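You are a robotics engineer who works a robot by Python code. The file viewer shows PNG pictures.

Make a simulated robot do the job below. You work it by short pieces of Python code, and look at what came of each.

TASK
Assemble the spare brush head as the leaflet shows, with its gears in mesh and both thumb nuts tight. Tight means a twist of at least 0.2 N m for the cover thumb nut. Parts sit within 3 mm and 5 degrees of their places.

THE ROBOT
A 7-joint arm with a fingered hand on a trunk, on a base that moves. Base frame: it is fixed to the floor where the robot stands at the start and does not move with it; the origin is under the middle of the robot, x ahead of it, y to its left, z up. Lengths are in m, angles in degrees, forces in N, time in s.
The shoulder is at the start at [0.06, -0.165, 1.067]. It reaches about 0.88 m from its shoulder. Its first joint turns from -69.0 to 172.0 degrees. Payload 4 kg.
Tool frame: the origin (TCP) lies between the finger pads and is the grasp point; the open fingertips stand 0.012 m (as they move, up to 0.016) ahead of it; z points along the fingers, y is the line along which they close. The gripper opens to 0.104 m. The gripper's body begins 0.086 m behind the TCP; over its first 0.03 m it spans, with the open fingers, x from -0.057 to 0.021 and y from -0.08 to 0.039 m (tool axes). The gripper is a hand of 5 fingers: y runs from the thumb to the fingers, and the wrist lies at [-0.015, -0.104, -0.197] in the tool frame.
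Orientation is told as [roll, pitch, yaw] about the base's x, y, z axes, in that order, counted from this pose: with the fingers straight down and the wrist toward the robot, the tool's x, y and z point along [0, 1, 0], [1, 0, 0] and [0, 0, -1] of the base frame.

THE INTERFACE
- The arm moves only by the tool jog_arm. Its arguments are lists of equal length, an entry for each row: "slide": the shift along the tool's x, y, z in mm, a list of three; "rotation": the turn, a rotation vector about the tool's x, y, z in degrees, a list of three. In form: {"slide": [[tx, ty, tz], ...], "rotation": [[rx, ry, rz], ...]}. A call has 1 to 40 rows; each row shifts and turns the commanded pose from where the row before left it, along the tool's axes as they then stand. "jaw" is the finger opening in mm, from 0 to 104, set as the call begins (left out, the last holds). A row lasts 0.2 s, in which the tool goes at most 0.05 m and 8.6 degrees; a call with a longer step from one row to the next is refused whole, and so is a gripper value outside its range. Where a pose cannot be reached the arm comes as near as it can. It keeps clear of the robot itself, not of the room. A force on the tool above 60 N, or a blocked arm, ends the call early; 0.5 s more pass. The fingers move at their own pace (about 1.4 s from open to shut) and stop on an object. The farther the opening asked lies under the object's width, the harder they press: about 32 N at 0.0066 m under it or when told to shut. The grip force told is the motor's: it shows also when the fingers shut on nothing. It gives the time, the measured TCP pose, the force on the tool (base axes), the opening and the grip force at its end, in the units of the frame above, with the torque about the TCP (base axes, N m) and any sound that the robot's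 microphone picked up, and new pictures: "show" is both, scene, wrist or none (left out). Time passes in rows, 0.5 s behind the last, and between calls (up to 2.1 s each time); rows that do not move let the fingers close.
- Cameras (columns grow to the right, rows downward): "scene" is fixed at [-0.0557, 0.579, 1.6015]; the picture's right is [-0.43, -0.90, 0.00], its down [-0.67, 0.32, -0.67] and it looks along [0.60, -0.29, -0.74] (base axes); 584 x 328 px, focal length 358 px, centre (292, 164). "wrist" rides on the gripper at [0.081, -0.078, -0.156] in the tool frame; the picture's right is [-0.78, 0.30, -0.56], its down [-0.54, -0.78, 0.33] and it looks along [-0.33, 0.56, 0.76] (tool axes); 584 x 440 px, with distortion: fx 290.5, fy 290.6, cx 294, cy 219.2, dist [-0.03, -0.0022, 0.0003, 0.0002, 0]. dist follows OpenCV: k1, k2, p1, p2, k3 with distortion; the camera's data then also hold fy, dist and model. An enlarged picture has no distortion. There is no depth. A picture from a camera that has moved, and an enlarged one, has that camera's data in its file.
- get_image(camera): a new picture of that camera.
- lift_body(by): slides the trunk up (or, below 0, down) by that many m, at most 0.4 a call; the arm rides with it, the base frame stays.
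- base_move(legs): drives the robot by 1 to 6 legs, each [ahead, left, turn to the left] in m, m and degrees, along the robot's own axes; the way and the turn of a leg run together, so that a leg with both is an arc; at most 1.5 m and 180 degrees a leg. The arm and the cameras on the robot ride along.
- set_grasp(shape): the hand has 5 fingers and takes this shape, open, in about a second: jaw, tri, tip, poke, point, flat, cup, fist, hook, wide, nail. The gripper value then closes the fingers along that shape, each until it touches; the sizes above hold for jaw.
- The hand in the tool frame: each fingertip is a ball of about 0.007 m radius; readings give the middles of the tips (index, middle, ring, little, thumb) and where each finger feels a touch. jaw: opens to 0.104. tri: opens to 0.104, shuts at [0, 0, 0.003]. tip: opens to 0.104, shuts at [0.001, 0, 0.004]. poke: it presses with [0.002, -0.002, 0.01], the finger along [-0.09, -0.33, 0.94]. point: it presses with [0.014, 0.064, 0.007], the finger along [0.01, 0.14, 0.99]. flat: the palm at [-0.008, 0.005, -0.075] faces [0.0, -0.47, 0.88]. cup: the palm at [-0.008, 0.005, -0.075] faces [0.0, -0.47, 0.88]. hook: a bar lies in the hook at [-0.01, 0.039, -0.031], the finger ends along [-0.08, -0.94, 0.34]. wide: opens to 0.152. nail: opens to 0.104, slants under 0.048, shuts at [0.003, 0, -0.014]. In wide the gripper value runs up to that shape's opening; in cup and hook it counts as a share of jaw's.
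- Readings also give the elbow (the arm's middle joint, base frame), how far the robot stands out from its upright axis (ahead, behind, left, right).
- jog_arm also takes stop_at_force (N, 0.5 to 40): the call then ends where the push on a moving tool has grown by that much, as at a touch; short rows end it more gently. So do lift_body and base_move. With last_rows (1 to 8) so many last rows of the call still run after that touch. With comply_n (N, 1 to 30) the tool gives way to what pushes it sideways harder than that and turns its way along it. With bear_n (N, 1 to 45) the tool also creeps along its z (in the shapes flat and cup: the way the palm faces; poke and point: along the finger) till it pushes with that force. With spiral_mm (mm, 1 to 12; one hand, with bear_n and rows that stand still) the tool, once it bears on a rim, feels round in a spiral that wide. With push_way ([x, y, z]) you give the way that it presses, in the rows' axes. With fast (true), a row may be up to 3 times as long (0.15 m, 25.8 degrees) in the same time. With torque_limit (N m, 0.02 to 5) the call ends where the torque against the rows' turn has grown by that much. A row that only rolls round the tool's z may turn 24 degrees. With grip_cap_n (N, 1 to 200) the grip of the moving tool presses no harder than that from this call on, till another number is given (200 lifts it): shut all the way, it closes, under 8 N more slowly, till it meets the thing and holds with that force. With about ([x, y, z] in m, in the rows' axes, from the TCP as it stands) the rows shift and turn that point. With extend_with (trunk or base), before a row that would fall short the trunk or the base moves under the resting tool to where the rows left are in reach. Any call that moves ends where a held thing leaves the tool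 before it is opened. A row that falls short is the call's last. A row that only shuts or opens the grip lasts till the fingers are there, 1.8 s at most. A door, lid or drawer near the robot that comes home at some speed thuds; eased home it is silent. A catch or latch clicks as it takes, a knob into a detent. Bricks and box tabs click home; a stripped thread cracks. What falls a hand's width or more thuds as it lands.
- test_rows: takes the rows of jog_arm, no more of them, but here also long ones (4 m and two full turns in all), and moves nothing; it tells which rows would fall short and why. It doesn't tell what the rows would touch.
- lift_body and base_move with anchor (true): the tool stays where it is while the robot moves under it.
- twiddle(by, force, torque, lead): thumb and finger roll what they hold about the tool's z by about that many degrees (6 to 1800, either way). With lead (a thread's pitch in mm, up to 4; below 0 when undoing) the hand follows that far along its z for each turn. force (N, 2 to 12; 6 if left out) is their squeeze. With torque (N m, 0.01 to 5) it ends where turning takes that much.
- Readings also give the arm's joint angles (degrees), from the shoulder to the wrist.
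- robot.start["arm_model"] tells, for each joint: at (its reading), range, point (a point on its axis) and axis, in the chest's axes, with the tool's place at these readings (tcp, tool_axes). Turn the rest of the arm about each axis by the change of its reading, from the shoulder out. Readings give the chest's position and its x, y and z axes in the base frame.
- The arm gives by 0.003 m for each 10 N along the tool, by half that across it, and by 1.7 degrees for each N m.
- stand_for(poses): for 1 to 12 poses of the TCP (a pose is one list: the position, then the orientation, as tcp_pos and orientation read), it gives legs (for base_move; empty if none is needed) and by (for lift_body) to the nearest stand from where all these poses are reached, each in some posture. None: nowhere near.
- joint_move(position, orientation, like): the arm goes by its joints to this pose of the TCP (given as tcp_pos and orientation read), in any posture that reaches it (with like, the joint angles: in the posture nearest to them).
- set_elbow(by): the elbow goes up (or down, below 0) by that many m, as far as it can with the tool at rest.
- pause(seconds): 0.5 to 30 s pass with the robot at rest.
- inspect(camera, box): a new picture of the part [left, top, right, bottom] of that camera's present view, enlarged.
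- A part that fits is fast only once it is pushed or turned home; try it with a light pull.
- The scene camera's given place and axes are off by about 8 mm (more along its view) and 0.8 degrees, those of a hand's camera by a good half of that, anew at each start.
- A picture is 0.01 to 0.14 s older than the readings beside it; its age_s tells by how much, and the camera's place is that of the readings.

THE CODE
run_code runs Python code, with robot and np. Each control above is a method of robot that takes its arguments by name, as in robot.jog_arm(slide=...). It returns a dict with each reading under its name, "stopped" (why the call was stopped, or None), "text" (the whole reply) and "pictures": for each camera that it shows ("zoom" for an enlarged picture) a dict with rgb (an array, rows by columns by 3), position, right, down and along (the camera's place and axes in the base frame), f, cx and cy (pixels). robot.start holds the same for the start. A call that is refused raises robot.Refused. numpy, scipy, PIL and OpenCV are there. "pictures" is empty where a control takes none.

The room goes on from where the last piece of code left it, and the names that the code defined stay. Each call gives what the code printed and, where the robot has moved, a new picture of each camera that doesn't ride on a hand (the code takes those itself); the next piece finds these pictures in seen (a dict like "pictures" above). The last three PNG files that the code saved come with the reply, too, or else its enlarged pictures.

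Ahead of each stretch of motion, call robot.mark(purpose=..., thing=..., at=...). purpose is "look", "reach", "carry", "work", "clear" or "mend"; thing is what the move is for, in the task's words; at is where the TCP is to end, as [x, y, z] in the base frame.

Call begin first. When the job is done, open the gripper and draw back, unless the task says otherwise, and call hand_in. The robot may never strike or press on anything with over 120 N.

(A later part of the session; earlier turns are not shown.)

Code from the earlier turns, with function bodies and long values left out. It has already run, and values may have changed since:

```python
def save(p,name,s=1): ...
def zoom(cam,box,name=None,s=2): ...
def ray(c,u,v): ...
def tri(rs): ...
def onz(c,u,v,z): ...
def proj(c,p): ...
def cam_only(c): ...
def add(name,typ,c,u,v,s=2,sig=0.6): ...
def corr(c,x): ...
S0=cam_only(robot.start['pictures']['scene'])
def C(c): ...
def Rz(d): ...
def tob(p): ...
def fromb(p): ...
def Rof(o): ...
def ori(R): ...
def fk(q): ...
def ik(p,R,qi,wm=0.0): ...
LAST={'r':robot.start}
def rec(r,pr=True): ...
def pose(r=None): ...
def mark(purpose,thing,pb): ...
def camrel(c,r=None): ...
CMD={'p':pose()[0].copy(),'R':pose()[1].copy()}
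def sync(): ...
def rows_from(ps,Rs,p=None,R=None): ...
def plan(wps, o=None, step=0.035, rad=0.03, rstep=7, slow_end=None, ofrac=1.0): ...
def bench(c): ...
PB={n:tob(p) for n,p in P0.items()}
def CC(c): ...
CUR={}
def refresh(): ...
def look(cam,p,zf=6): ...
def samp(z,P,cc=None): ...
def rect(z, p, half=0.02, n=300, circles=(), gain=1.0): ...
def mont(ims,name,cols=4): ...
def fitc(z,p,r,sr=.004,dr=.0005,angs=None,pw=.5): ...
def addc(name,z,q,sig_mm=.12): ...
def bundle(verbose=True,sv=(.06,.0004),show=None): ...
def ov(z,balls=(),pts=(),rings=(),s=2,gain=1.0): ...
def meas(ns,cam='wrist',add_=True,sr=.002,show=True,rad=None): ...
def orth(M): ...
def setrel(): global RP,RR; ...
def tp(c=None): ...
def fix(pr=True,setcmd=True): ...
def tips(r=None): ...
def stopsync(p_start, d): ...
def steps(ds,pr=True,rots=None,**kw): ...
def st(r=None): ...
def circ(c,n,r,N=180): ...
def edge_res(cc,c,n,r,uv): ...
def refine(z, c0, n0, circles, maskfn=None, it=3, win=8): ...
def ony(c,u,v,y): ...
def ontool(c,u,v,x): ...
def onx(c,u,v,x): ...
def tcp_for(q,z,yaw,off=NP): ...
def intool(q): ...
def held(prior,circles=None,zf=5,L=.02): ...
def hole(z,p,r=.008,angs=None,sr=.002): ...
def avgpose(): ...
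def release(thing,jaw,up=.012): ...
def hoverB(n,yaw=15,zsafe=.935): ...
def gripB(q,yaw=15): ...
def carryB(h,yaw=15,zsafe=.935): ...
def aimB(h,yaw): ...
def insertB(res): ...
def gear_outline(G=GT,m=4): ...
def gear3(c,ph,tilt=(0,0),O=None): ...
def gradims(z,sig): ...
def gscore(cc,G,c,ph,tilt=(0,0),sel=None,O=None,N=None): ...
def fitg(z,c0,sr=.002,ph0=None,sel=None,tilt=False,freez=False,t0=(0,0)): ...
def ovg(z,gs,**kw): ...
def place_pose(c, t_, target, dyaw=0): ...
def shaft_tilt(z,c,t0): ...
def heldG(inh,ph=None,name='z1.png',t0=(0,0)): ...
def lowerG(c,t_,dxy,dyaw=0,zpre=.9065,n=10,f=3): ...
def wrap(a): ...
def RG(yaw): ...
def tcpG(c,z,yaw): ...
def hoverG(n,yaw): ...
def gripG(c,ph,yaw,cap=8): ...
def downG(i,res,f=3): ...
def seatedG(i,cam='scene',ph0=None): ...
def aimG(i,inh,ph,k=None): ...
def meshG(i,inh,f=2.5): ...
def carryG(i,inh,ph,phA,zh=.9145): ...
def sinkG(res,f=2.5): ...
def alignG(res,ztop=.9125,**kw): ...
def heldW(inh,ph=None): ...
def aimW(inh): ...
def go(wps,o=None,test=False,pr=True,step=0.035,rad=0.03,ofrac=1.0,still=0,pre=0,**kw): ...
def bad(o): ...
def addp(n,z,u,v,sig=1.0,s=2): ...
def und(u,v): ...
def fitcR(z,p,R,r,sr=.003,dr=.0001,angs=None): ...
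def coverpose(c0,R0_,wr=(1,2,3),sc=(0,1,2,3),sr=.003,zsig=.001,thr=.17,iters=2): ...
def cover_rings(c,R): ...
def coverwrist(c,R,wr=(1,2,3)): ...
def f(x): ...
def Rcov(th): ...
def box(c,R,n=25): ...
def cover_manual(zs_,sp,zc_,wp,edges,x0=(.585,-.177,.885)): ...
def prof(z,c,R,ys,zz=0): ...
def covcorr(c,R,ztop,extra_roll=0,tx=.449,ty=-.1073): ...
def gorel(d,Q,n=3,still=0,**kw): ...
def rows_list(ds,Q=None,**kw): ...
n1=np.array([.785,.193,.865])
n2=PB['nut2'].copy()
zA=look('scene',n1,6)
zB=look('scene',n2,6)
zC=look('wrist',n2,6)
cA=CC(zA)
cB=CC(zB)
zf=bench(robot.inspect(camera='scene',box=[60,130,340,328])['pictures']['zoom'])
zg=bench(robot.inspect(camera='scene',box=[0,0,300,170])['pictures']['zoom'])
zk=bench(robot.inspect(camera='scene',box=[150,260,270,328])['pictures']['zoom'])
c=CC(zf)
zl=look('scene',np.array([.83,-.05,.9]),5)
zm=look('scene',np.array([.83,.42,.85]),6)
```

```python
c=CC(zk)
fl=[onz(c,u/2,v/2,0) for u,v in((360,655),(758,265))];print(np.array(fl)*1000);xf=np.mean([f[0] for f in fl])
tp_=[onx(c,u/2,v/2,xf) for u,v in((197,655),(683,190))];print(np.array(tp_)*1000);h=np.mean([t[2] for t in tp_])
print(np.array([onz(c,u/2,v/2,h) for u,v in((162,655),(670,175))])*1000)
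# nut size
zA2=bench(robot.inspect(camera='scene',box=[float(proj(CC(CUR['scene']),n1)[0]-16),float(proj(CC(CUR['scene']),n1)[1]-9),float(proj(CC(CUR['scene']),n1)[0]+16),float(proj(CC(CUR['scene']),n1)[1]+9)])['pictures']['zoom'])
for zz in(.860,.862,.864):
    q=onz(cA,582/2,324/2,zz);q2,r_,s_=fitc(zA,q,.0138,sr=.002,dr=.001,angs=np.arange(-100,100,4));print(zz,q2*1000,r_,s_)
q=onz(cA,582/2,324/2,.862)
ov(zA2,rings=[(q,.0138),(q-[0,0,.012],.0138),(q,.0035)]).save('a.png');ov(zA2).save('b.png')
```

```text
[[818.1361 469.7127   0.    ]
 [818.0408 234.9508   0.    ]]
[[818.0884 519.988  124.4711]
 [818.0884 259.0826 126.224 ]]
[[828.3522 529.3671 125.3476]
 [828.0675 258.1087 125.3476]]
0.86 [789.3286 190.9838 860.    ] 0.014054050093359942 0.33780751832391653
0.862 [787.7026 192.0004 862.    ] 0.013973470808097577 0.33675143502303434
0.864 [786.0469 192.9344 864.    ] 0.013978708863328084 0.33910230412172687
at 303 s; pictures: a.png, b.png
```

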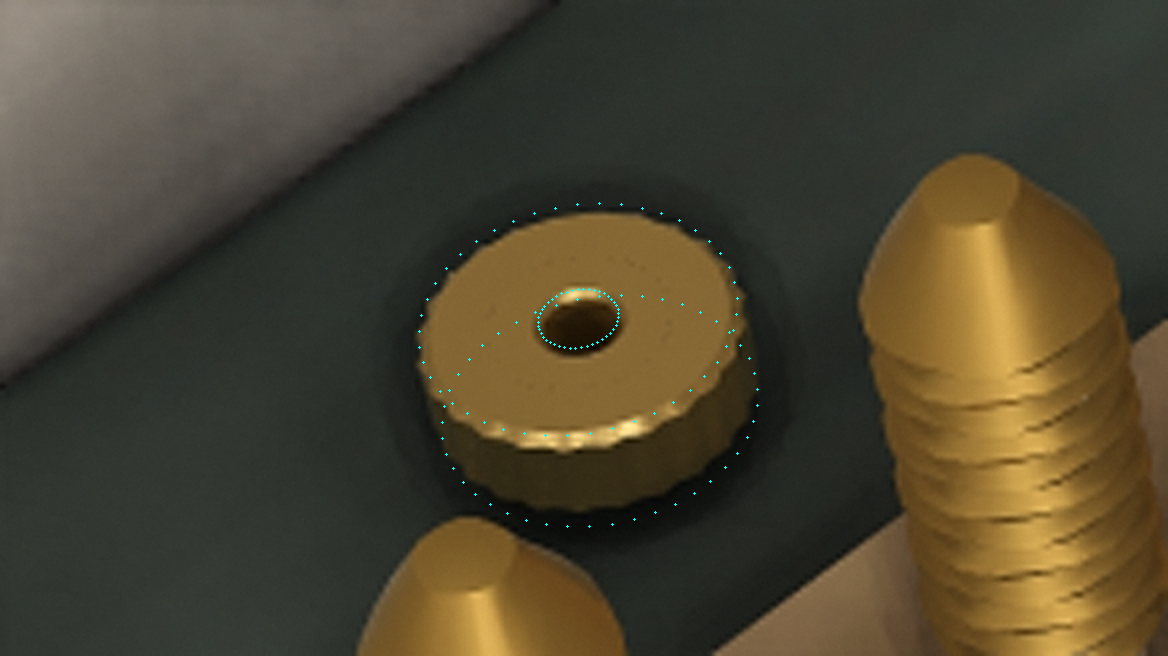

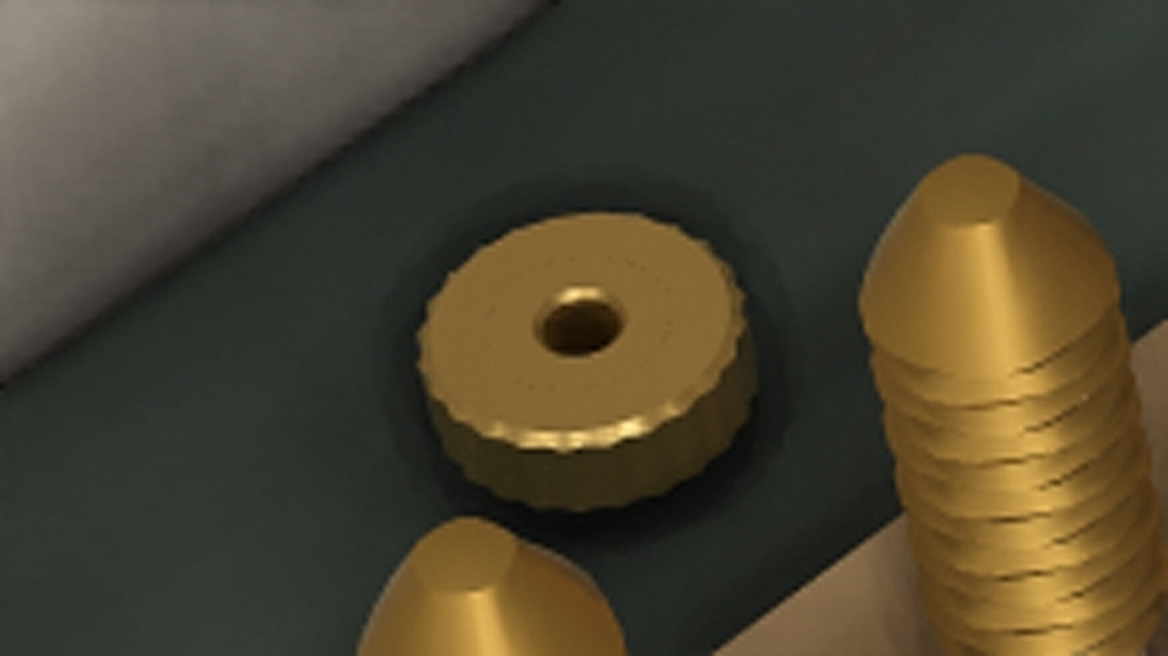

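```python
HV=[]
def handview(tag,pts=((0,0,-.05),(.03,-.07,-.14)),zf=5):
    p,R=avgpose();zz=[look('scene',p+R@np.array(q),zf) for q in pts];zw=look('wrist',p+R@np.array([0,0,-.04]),1.3)
    HV.append(dict(tag=tag,p=p,R=R,z=zz,w=zw,tp=tp(),r=LAST['r']));return HV[-1]
h=handview('tri_cover')
ov(h['z'][0],gain=1.5).save('a.png');ov(h['z'][1],gain=1.5).save('b.png');ov(h['w'],gain=1.5).save('c.png')
print(RP,RR)
```

```text
[ 0.0807 -0.078  -0.1539] [[-0.7765 -0.5346 -0.3334]
 [ 0.2965 -0.777   0.5553]
 [-0.556   0.3324  0.7618]]
at 303 s; pictures: a.png, b.png, c.png
```

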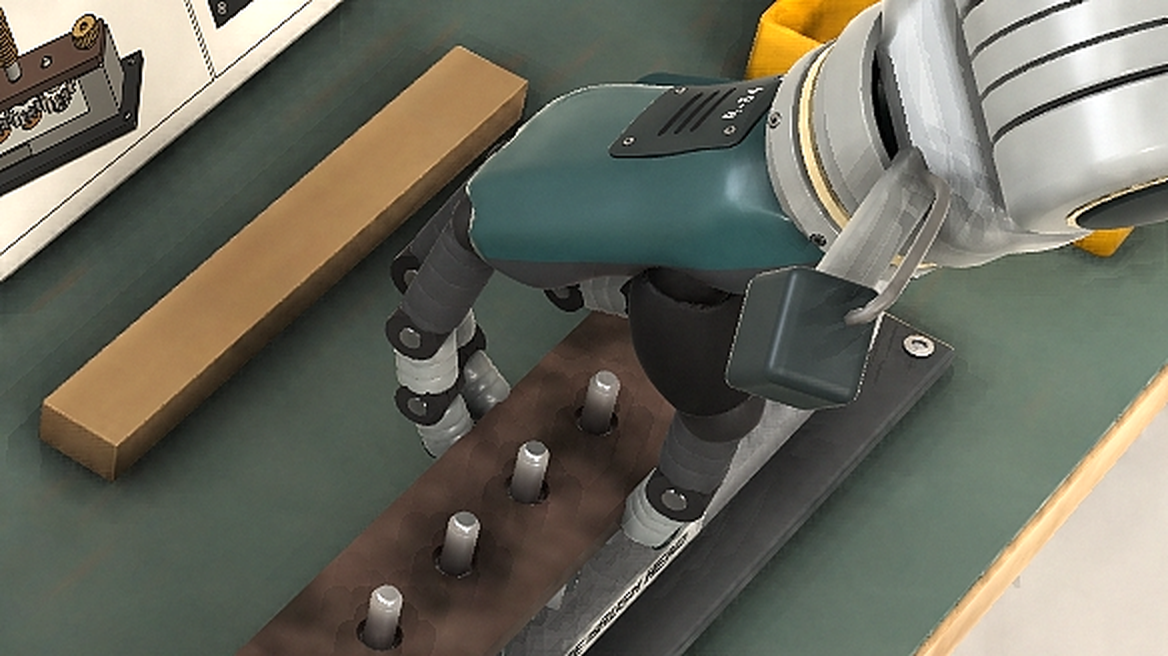

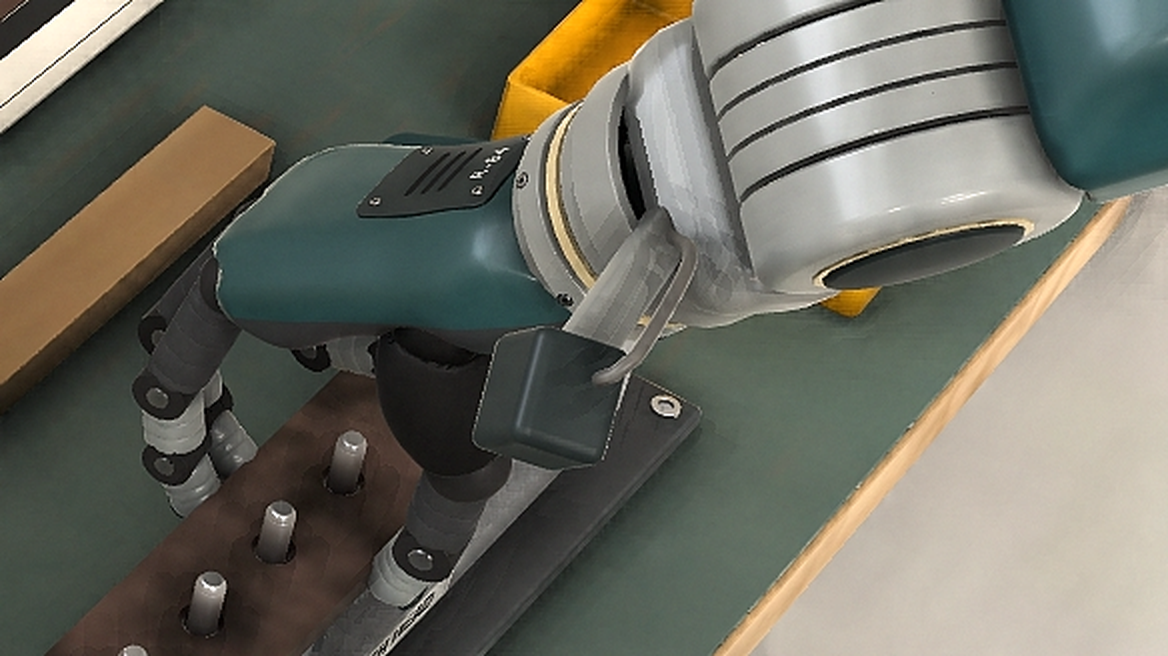

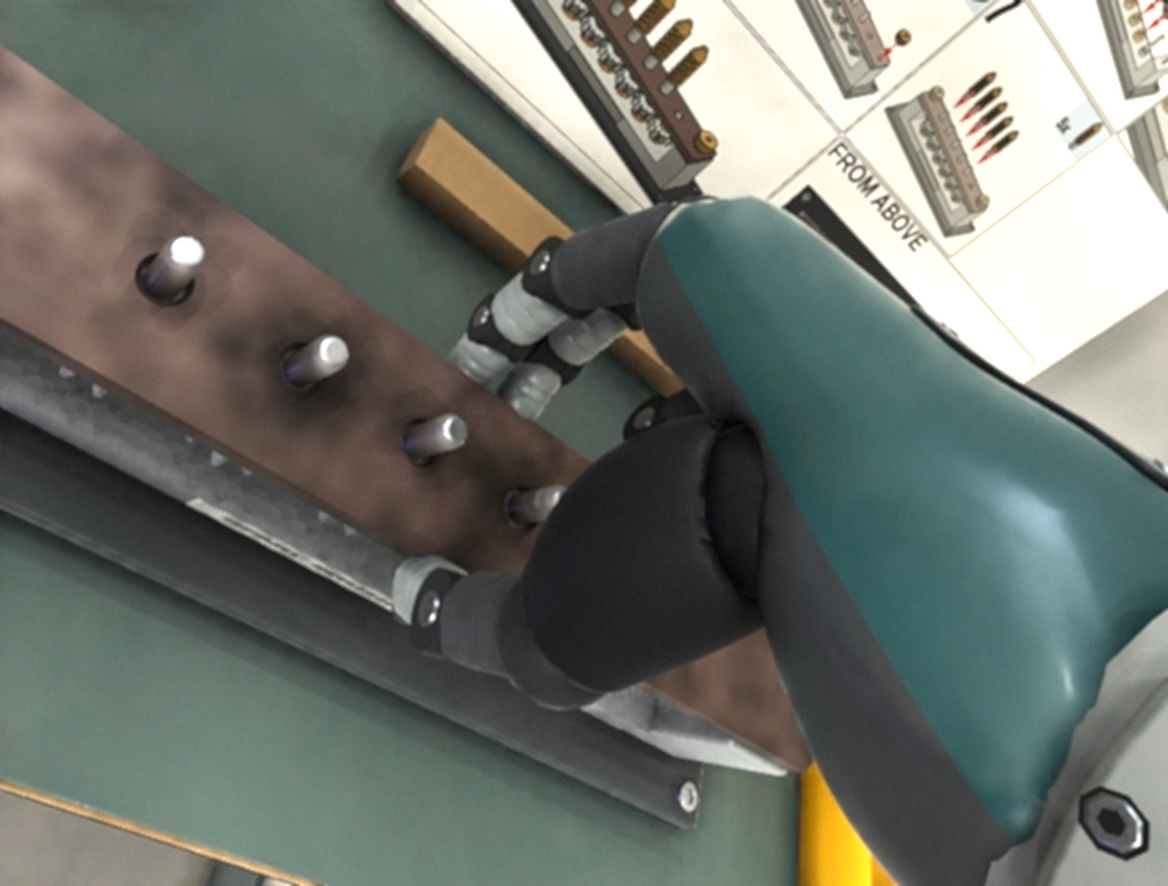

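```python
def tri2(za,uva,zb,uvb):
    o1,d1=ray(CC(za),uva[0]/2,uva[1]/2);o2,d2=ray(CC(zb),uvb[0]/2,uvb[1]/2)
    t=np.linalg.lstsq(np.stack([d1,-d2],1),o2-o1,rcond=None)[0];a=o1+t[0]*d1;b=o2+t[1]*d2;return (a+b)/2,np.linalg.norm(a-b)
pT,RT=h['tp']
for n,ua,ub in(('iPIP',(410,338),(540,262)),('iDIP',(420,407),(483,318)),('tIP',(675,498),(430,608)),('ringDIP',(565,290),(645,418)),('screw',(628,142),(945,328))):
    q,e=tri2(h['z'][0],ua,h['w'],ub);print(n,np.round(RT.T@(q-pT)*1000,1),round(e*1000,1))
def camboxpts(a=.015,b=.015,d0=-.028,d1=-.002):
    return np.array([RP+RR@[sa*a,sb*b,d] for sa in(-1,1) for sb in(-1,1) for d in(d0,d1)])
ov(h['z'][0],pts=[pT+RT@q for q in camboxpts()]+[pT+RT@RP],gain=1.5).save('a.png')
```

```text
iPIP [ 16.8  40.8 -33.3] 0.0
iDIP [14.7 35.4 -8.4] 0.4
tIP [  7.6 -38.4 -17.7] 0.1
ringDIP [-20.5  16.7 -37.6] 0.1
screw [  -3.8    1.7 -112.9] 0.3
at 303 s; pictures: a.png
```

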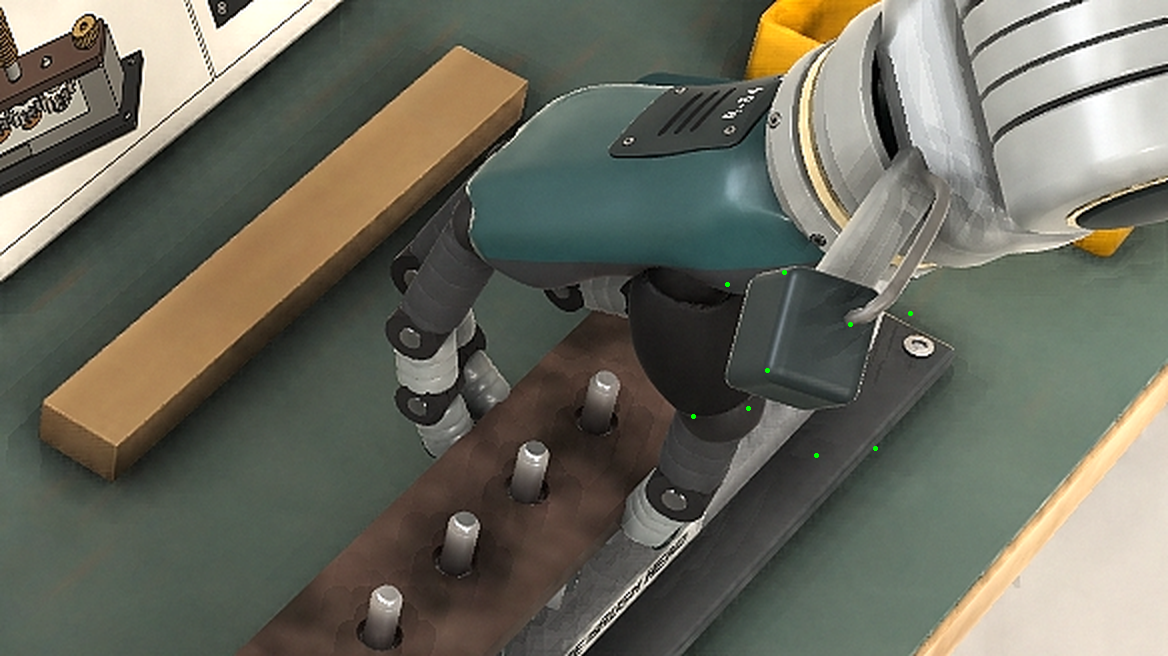

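```python
CMD['p'],CMD['R']=avgpose()
tgt=np.array([.462,-.093,.966])
mark('clear','cover',tgt)
r=go([CMD['p']+[0,0,.03],tgt],o=[0,0,-3],step=.02,rad=.015,pre=3,jaw=60)
r=rec(robot.set_grasp(shape='tip'));print(r['fingertips'])
fix(setcmd=False)
c7,R7,ws7=coverpose(np.array([.449,-.108,.9104]),Rz(0),wr=(0,1,2,3),sc=(0,1,2,3),sr=.002,zsig=.003,iters=2)
h=handview('tip_open')
ov(h['z'][0],gain=1.5).save('a.png');ov(h['w'],gain=1.5).save('b.png')
CMD['p'],CMD['R']=avgpose()
for yw in(-45,-52,-58):print(yw,go([[.60,.04,.985],[.76,.18,.985],[.778,.192,.92],[.785,.192,.864]],o=[0,0,yw],ofrac=.65,test=True))
```

```text
t306.1 p [462.1 -90.6 965.6] o [-0.3  0.2 -3.3] F [ 0.6 -0.2  0.2] T [ 0.03 -0.02  0.02] w 0.0605 ff 0.1 stop:  {}
t307.0 p [461.9 -90.8 965.7] o [-0.3  0.2 -3.3] F [ 0.8  0.2 -0.6] T [ 0.02  0.01 -0.03] w 0.0911 ff 0.1 stop:  {}
[[-0.0006, 0.0581, 0.002], [-0.0088, -0.0029, -0.0427], [-0.0261, -0.0072, -0.0553], [-0.0359, -0.0078, -0.0618], [-0.0001, -0.0587, 0.0012]]
true [461.46 -92.96 967.04] [-0.42 -0.01 -3.27] -cmd [-0.54  0.04  1.04]
cover [ 448.99 -108.    910.35] left end up by deg -0.01 yaw 0.08 wshift [0.43 0.08 0.04] [(0, 'w', np.float64(0.24)), (1, 'w', np.float64(0.18)), (0, 's', np.float64(0.27)), (1, 's', np.float64(0.26)), (3, 's', np.float64(0.2))] [  0.1  -0.3 -11.2   1.9   0.1  -0.2  -0.1   0.6  -0.1  -0.3   0.6   0.1   0.1  -0. ]
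-45 every row is in reach
fingertips at the last pose, as now bent (base frame): [[0.699, 0.465, 0.862], [0.638, 0.479, 0.911], [0.629, 0.466, 0.92], [0.624, 0.456, 0.926], [0.59, 0.508, 0.863]]
-52 every row is in reach
fingertips at the last pose, as now bent (base frame): [[0.696, 0.459, 0.862], [0.637, 0.48, 0.911], [0.627, 0.467, 0.92], [0.621, 0.458, 0.926], [0.593, 0.515, 0.863]]
-58 would fall short: row 21 (row 21: joint 4 at its end (1 is at the shoulder); short by 0.009 m and 0.0 degrees; the last pose is in reach with the trunk moved by -0.05 m; with extend_with the robot looks for a place from which the rows are in reach)
fingertips at the last pose, as now bent (base frame): [[0.693, 0.453, 0.862], [0.637, 0.481, 0.911], [0.625, 0.469, 0.92], [0.618, 0.461, 0.926], [0.596, 0.52, 0.863]]
at 312 s; pictures: scene, a.png, b.png
```

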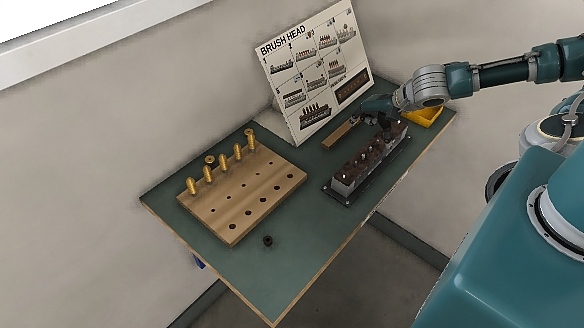

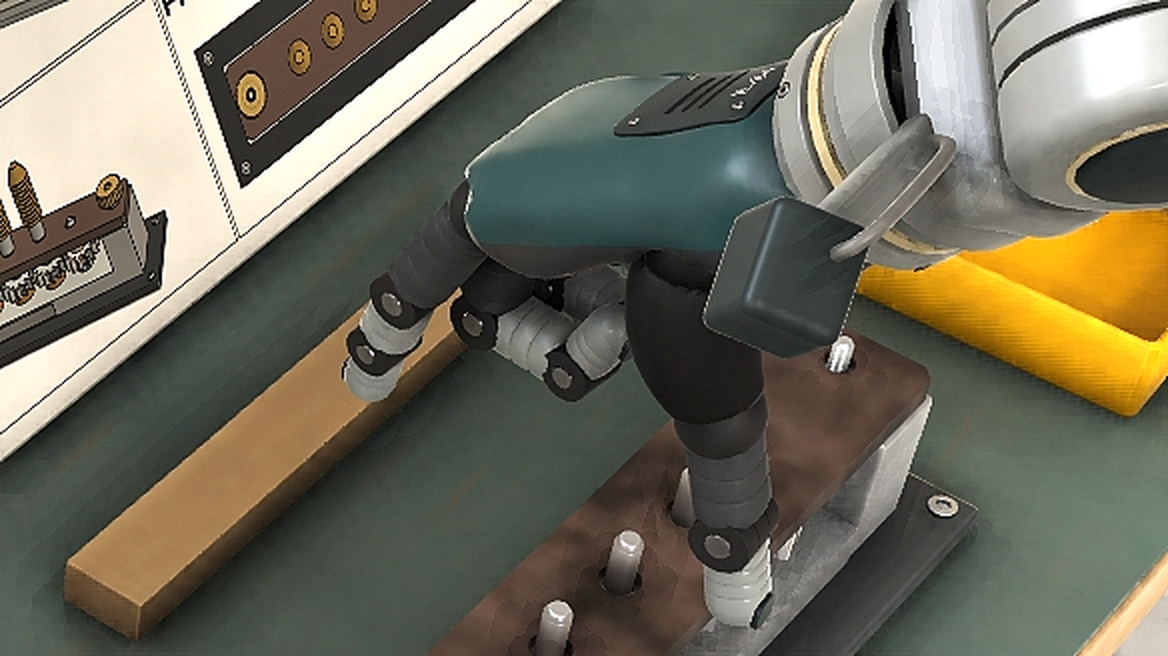

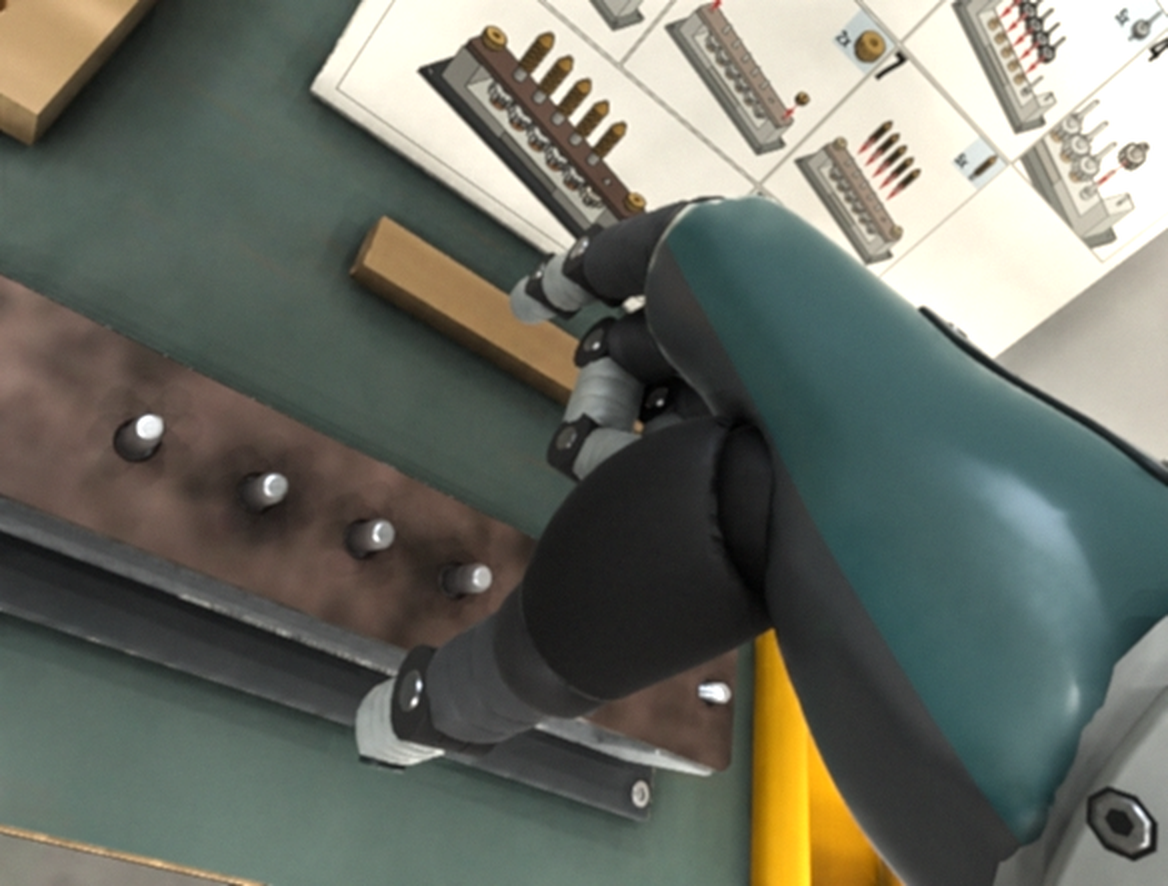

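```python
pT,RT=h['tp'];cw=CC(h['w'])
for uv in((655,245),(680,207),(720,197),(755,195),(790,212),(850,262),(600,228)):
    o,d=ray(cw,uv[0]/2,uv[1]/2);o=RT.T@(o-pT);d=RT.T@d
    out=[]
    for y in(.02,.03,.04):
        q=o+d*(y-o[1])/d[1];out.append((np.round(q*1000).tolist(),[round(1000*(q[0]*np.sin(a)+q[1]*np.cos(a))) for a in np.radians([45,52,58])]))
    print(uv,out)
cb=camboxpts(.012,.012,-.028,-.005);print([round(1000*(cb[:,0]*np.sin(a)+cb[:,1]*np.cos(a)).max()) for a in np.radians([45,52,58])])
for n,ua,ub in(('iPIP',(394,303),(577,252)),('mPIP',(472,323),(595,340)),('mDIP',(562,378),(565,438)),('tIP',(716,545),(413,690)),('knuckle seam',(468,170),(692,203))):
    q,e=tri2(h['z'][0],ua,h['w'],ub);print(n,np.round(RT.T@(q-pT)*1000,1),round(e*1000,1))
ov(h['z'][0],pts=[pT+RT@q for q in cb],gain=1.5).save('a.png')
```

```text
(655, 245) [([20.0, 20.0, -76.0], [28, 28, 28]), ([13.0, 30.0, -67.0], [31, 29, 27]), ([7.0, 40.0, -59.0], [33, 30, 27])]
(680, 207) [([24.0, 20.0, -86.0], [31, 31, 31]), ([18.0, 30.0, -78.0], [34, 33, 31]), ([12.0, 40.0, -71.0], [37, 34, 31])]
(720, 197) [([22.0, 20.0, -92.0], [30, 30, 29]), ([16.0, 30.0, -85.0], [32, 31, 29]), ([9.0, 40.0, -79.0], [35, 32, 29])]
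(755, 195) [([19.0, 20.0, -96.0], [28, 27, 27]), ([12.0, 30.0, -90.0], [30, 28, 26]), ([6.0, 40.0, -84.0], [32, 29, 26])]
(790, 212) [([13.0, 20.0, -98.0], [23, 23, 22]), ([6.0, 30.0, -92.0], [25, 23, 21]), ([-2.0, 40.0, -86.0], [27, 23, 20])]
(850, 262) [([-2.0, 20.0, -99.0], [13, 11, 9]), ([-11.0, 30.0, -93.0], [14, 10, 7]), ([-20.0, 40.0, -87.0], [14, 9, 4])]
(600, 228) [([29.0, 20.0, -71.0], [35, 35, 35]), ([23.0, 30.0, -62.0], [38, 37, 36]), ([18.0, 40.0, -53.0], [41, 39, 36])]
[16, 31, 43]
iPIP [  9.5  50.5 -32.1] 0.4
mPIP [ -8.1  37.  -23.4] 1.5
mDIP [ -8.2   8.1 -22. ] 0.8
tIP [  5.7 -52.4 -13.5] 1.9
knuckle seam [ 11.8  35.9 -80.1] 8.4
at 312 s; pictures: a.png
```

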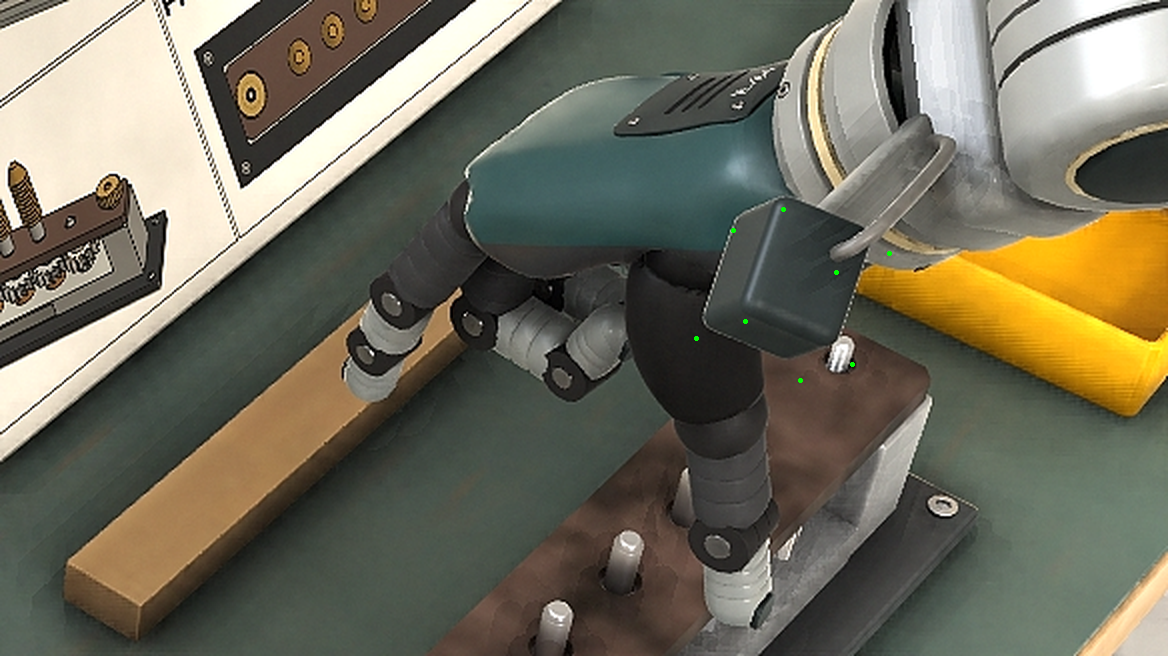

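```python
PB['nut1']=np.array([.7853,.1934,.865]);PB['nut2']=np.array([.7851,.0416,.865])
mark('reach','thumb nut',PB['nut1']+[0,0,-.0015])
r=go([[.60,.04,.988],[.745,.17,.988],[.778,.192,.975]],o=[0,0,-50],ofrac=.85,jaw=38,step=.04)
print(r['joint angles'],r['fingertips'])
fix(setcmd=False)
h=handview('tip38_hover')
ov(h['z'][0],gain=1.3).save('a.png');ov(look('wrist',PB['nut1']+[0,0,.05],1.3),gain=1.3).save('b.png')
```

```text
t315.8 p [776.2 190.3 976. ] o [ -0.    0.3 -49.5] F [0.7 0.6 0.4] T [ 0.01 -0.   -0.01] w 0.0351 ff 0.0 stop:  {}
[76.0, 10.9, -82.7, 50.2, 39.4, -85.2, 92.5] [[0.0001, 0.0251, 0.0039], [-0.0092, -0.0039, -0.0466], [-0.0253, -0.0071, -0.0547], [-0.0367, -0.0076, -0.0625], [0.0002, -0.027, 0.0034]]
true [777.66 190.66 975.95] [ -0.08   0.28 -49.56] -cmd [-0.34 -1.34  0.95]
at 316 s; pictures: scene, a.png, b.png
```

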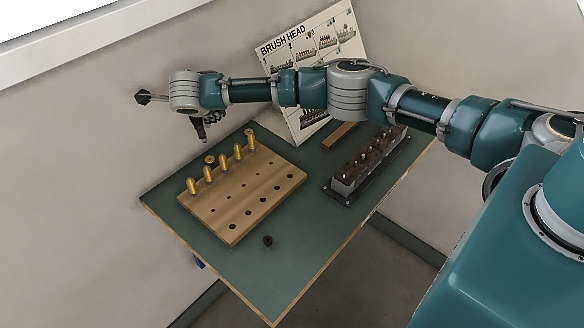

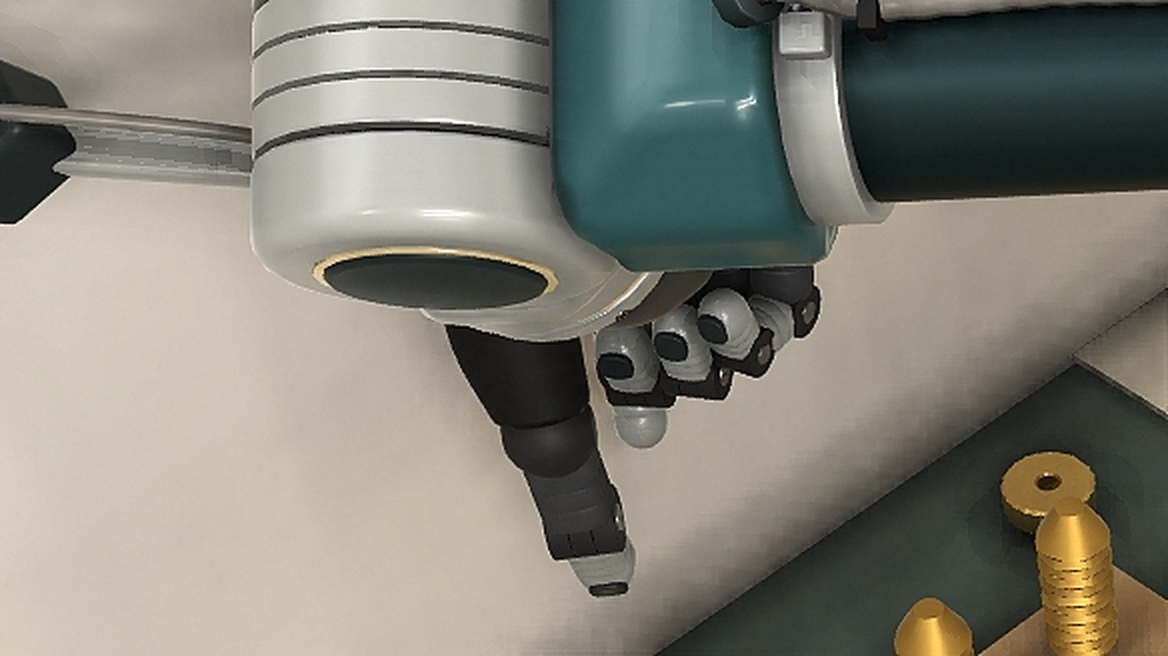

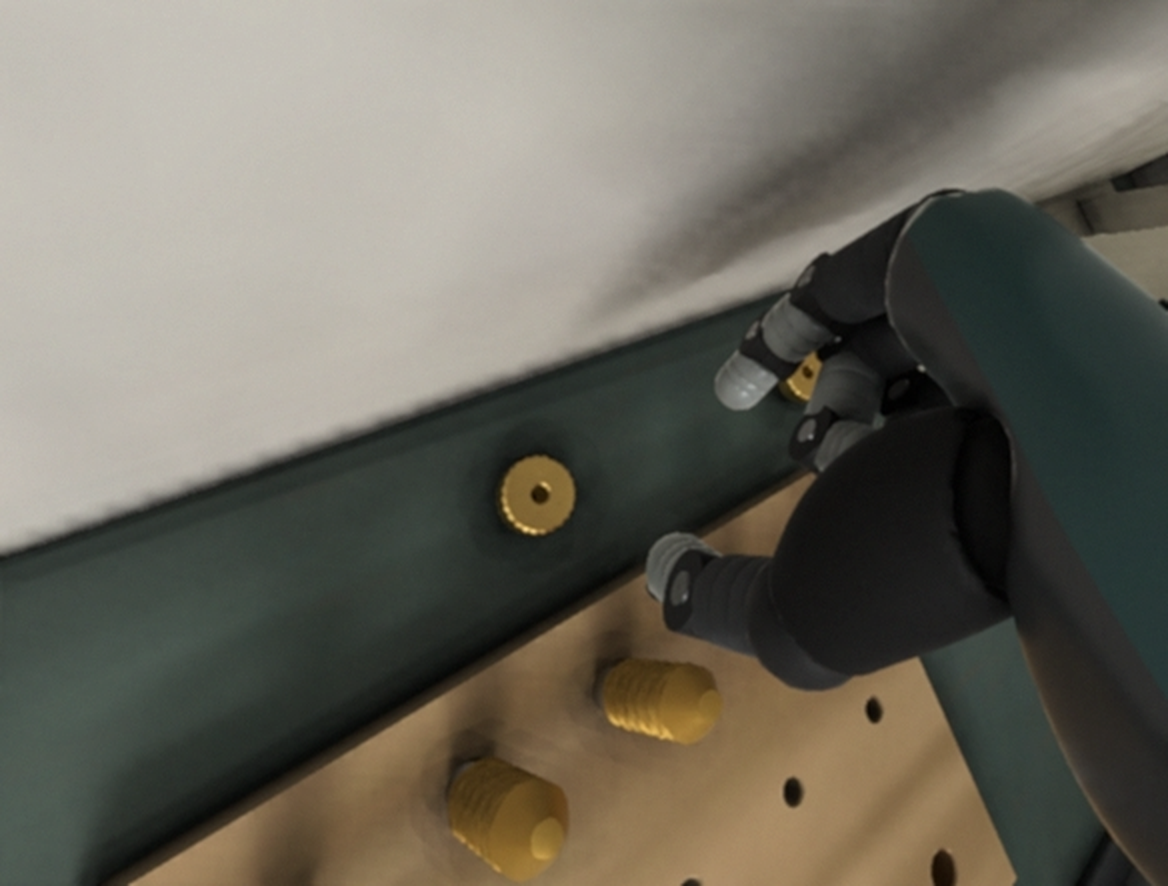

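```python
def nutfit(q0,cams=('scene','wrist'),sr=.003,show=True):
    rs=[];ims=[];out={}
    for cam in cams:
        z=look(cam,q0,6);q,r_,s_=fitc(z,q0,.0038,sr=sr,dr=.0004);c=CC(z);rs.append(ray(c,*proj(c,q)));ims.append(rect(z,q,.02,400,[(q,r_),(q,.0132)],1.2));out[cam]=q
        print(cam,np.round(q*1000,2),round(r_*1000,2),round(s_,2))
    if show:mont(ims,'m.png',2)
    if len(rs)==2:print('tri',np.round(tri(rs)[0]*1000,2),tri(rs)[1])
    return out
o=nutfit(PB['nut1'])
zb=look('wrist',PB['nut1']+[0,0,.05],1.3);cw=CC(zb)
for uv in((0,556),(380,425),(760,300)):print(np.round(onz(cw,uv[0]/2,uv[1]/2,.85)*1000,1))
for n in('br2','br3'):
    z=look('wrist',PB[n],5);q,r_,s_=fitc(z,PB[n],.0038,sr=.003,dr=.0005);print(n,np.round(q*1000,1),r_,s_)
```

```text
scene [786.07 192.69 865.  ] 4.06 0.36
wrist [785.86 193.28 865.  ] 3.37 0.44
tri [785.83 193.09 865.22] [np.float64(0.3), np.float64(0.3)]
[830.9 332.2 850. ]
[831.4 232.5 850. ]
[829.4  38.5 850. ]
br2 [715.3 251.6 941.4] 0.003687147826815099 0.14637326762334169
br3 [709.4 202.5 941.4] 0.0035927234552772503 0.03078966480614039
at 316 s; pictures: m.png
```

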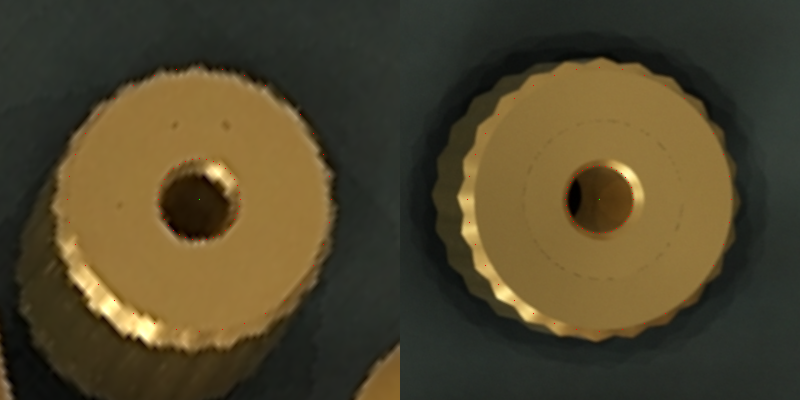

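```python
PB['nut1']=np.array([.7859,.1929,.8651])
r=rec(robot.lift_body(by=-.087,stop_at_force=4));print(r['text'][-420:])
fix(setcmd=False);CMD['p'],CMD['R']=avgpose()
o=nutfit(PB['nut1'],show=False)
print('nut in tool',intool(o['wrist']))
ov(look('scene',PB['nut1']+[0,0,.04],5),gain=1.3).save('a.png');ov(look('wrist',PB['nut1']+[0,0,.03],1.5),gain=1.3).save('b.png')
```

```text
t321.8 p [776.  191.4 889. ] o [  0.    0.2 -49.5] F [-0.6  0.9  0.5] T [-0.    0.02 -0.01] w 0.0351 ff 0.0 stop:  {}
71, -0.0547], [-0.0367, -0.0076, -0.0625], [0.0002, -0.027, 0.0034]]
joint angles: [76.3, 11.0, -83.1, 50.4, 39.8, -85.2, 92.7]
elbow: [0.3724, 0.2405, 1.1249]
trunk travel left (down, up): [-0.695, 0.215]
robot x, y, heading: [-0.0641, 0.2759, 23.9]
stands out: [0.771, 0.24, 0.24, 0.284]
chest position: [-0.063, 0.2764, 1.2003]
chest axes: [[0.9158, 0.4016, -0.0036], [-0.4016, 0.9158, 0.0015], [0.0039, 0.0001, 1.0]]
true [776.74 189.79 889.53] [ -0.06   0.2  -49.57] -cmd [ -1.26  -2.21 -85.47]
scene [787.7  190.88 865.1 ] 4.01 0.08
wrist [787.41 191.55 865.1 ] 3.81 0.03
tri [787.43 191.28 865.24] [np.float64(0.3), np.float64(0.3)]
nut in tool [ 9.28  5.67 24.4 ]
at 322 s; pictures: scene, a.png, b.png
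```

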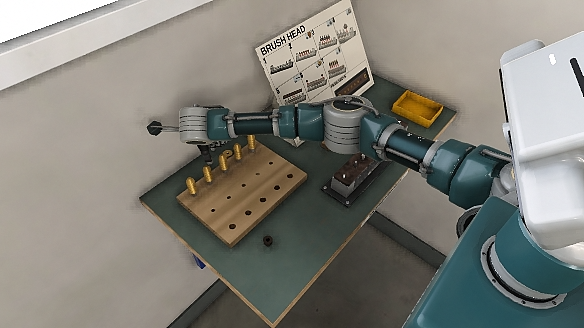

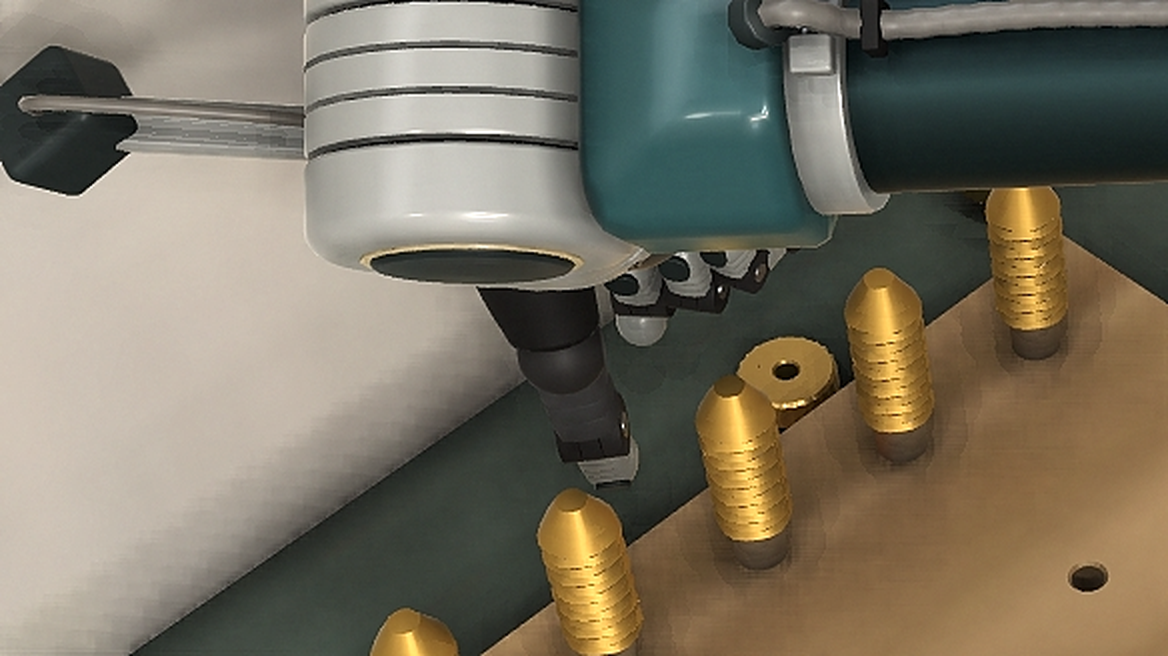

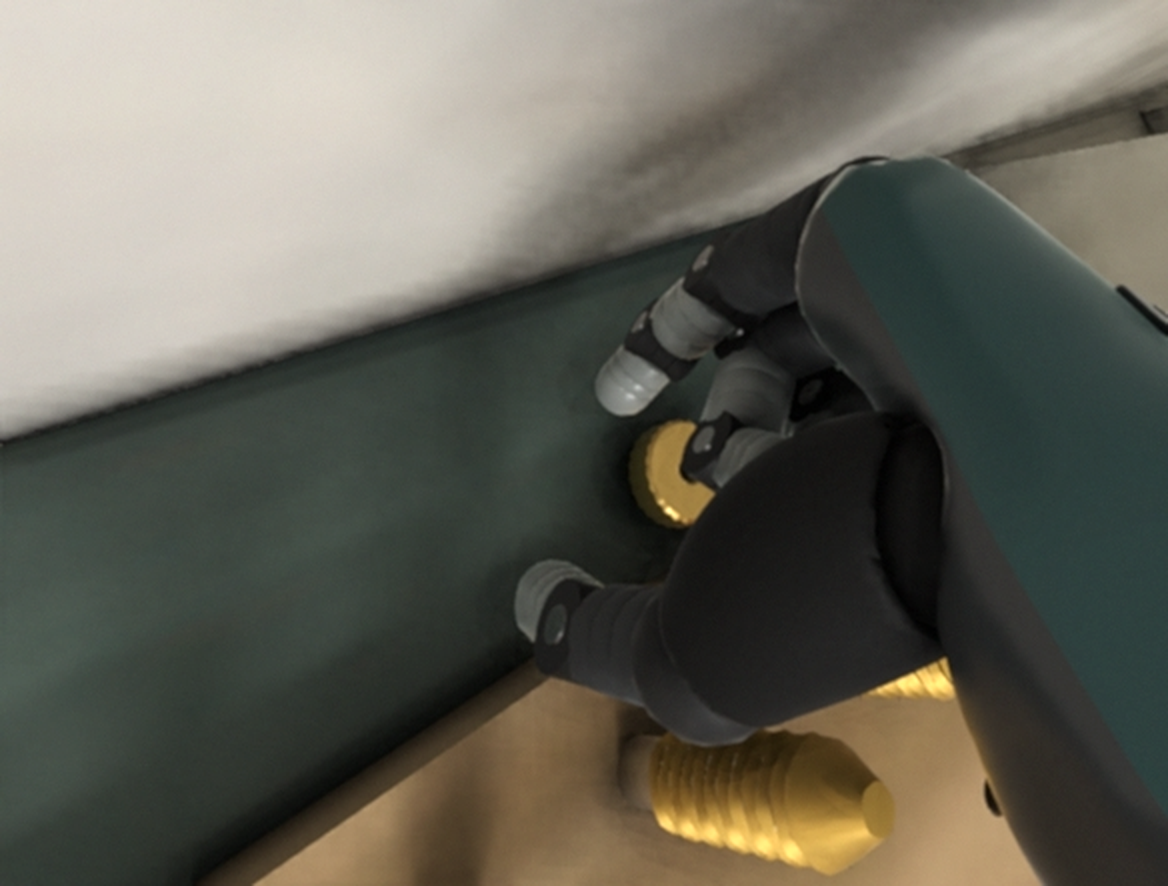

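```python
print(r['text'])
za=look('scene',PB['nut1']+[0,0,.04],5);zb=look('wrist',PB['nut1']+[0,0,.03],1.5)
print(tri2(za,(787,370),zb,(690,472)))
print(onz(CC(za),787/2,370/2,.865)*1000,onz(CC(zb),690/2,472/2,.865)*1000)
q=onz(CC(za),787/2,370/2,.865)
ov(look('scene',q,8),gain=1.3).save('a.png');ov(look('wrist',q,4),gain=1.5).save('b.png')
```

```text
clock: 321.8
tcp_pos: [0.6379, 0.4816, 0.889]
orientation: [0.0, 0.2, -26.3]
wrist_force: [-0.9, 0.6, 0.5]
torque: [-0.01, 0.02, -0.01]
gripper_width: 0.0351
finger_force: 0.0
shape: tip
fingertips: [[0.0001, 0.0251, 0.0039], [-0.0092, -0.0039, -0.0466], [-0.0253, -0.0071, -0.0547], [-0.0367, -0.0076, -0.0625], [0.0002, -0.027, 0.0034]]
joint angles: [76.3, 11.0, -83.1, 50.4, 39.8, -85.2, 92.7]
elbow: [0.3724, 0.2405, 1.1249]
trunk travel left (down, up): [-0.695, 0.215]
robot x, y, heading: [-0.0641, 0.2759, 23.9]
stands out: [0.771, 0.24, 0.24, 0.284]
chest position: [-0.063, 0.2764, 1.2003]
chest axes: [[0.9158, 0.4016, -0.0036], [-0.4016, 0.9158, 0.0015], [0.0039, 0.0001, 1.0]]
(array([0.7642, 0.1454, 0.8658]), np.float64(0.0005596040414386085))
[765.0178 144.6226 865.    ] [763.9782 145.0383 865.    ]
at 322 s; pictures: a.png, b.png
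```

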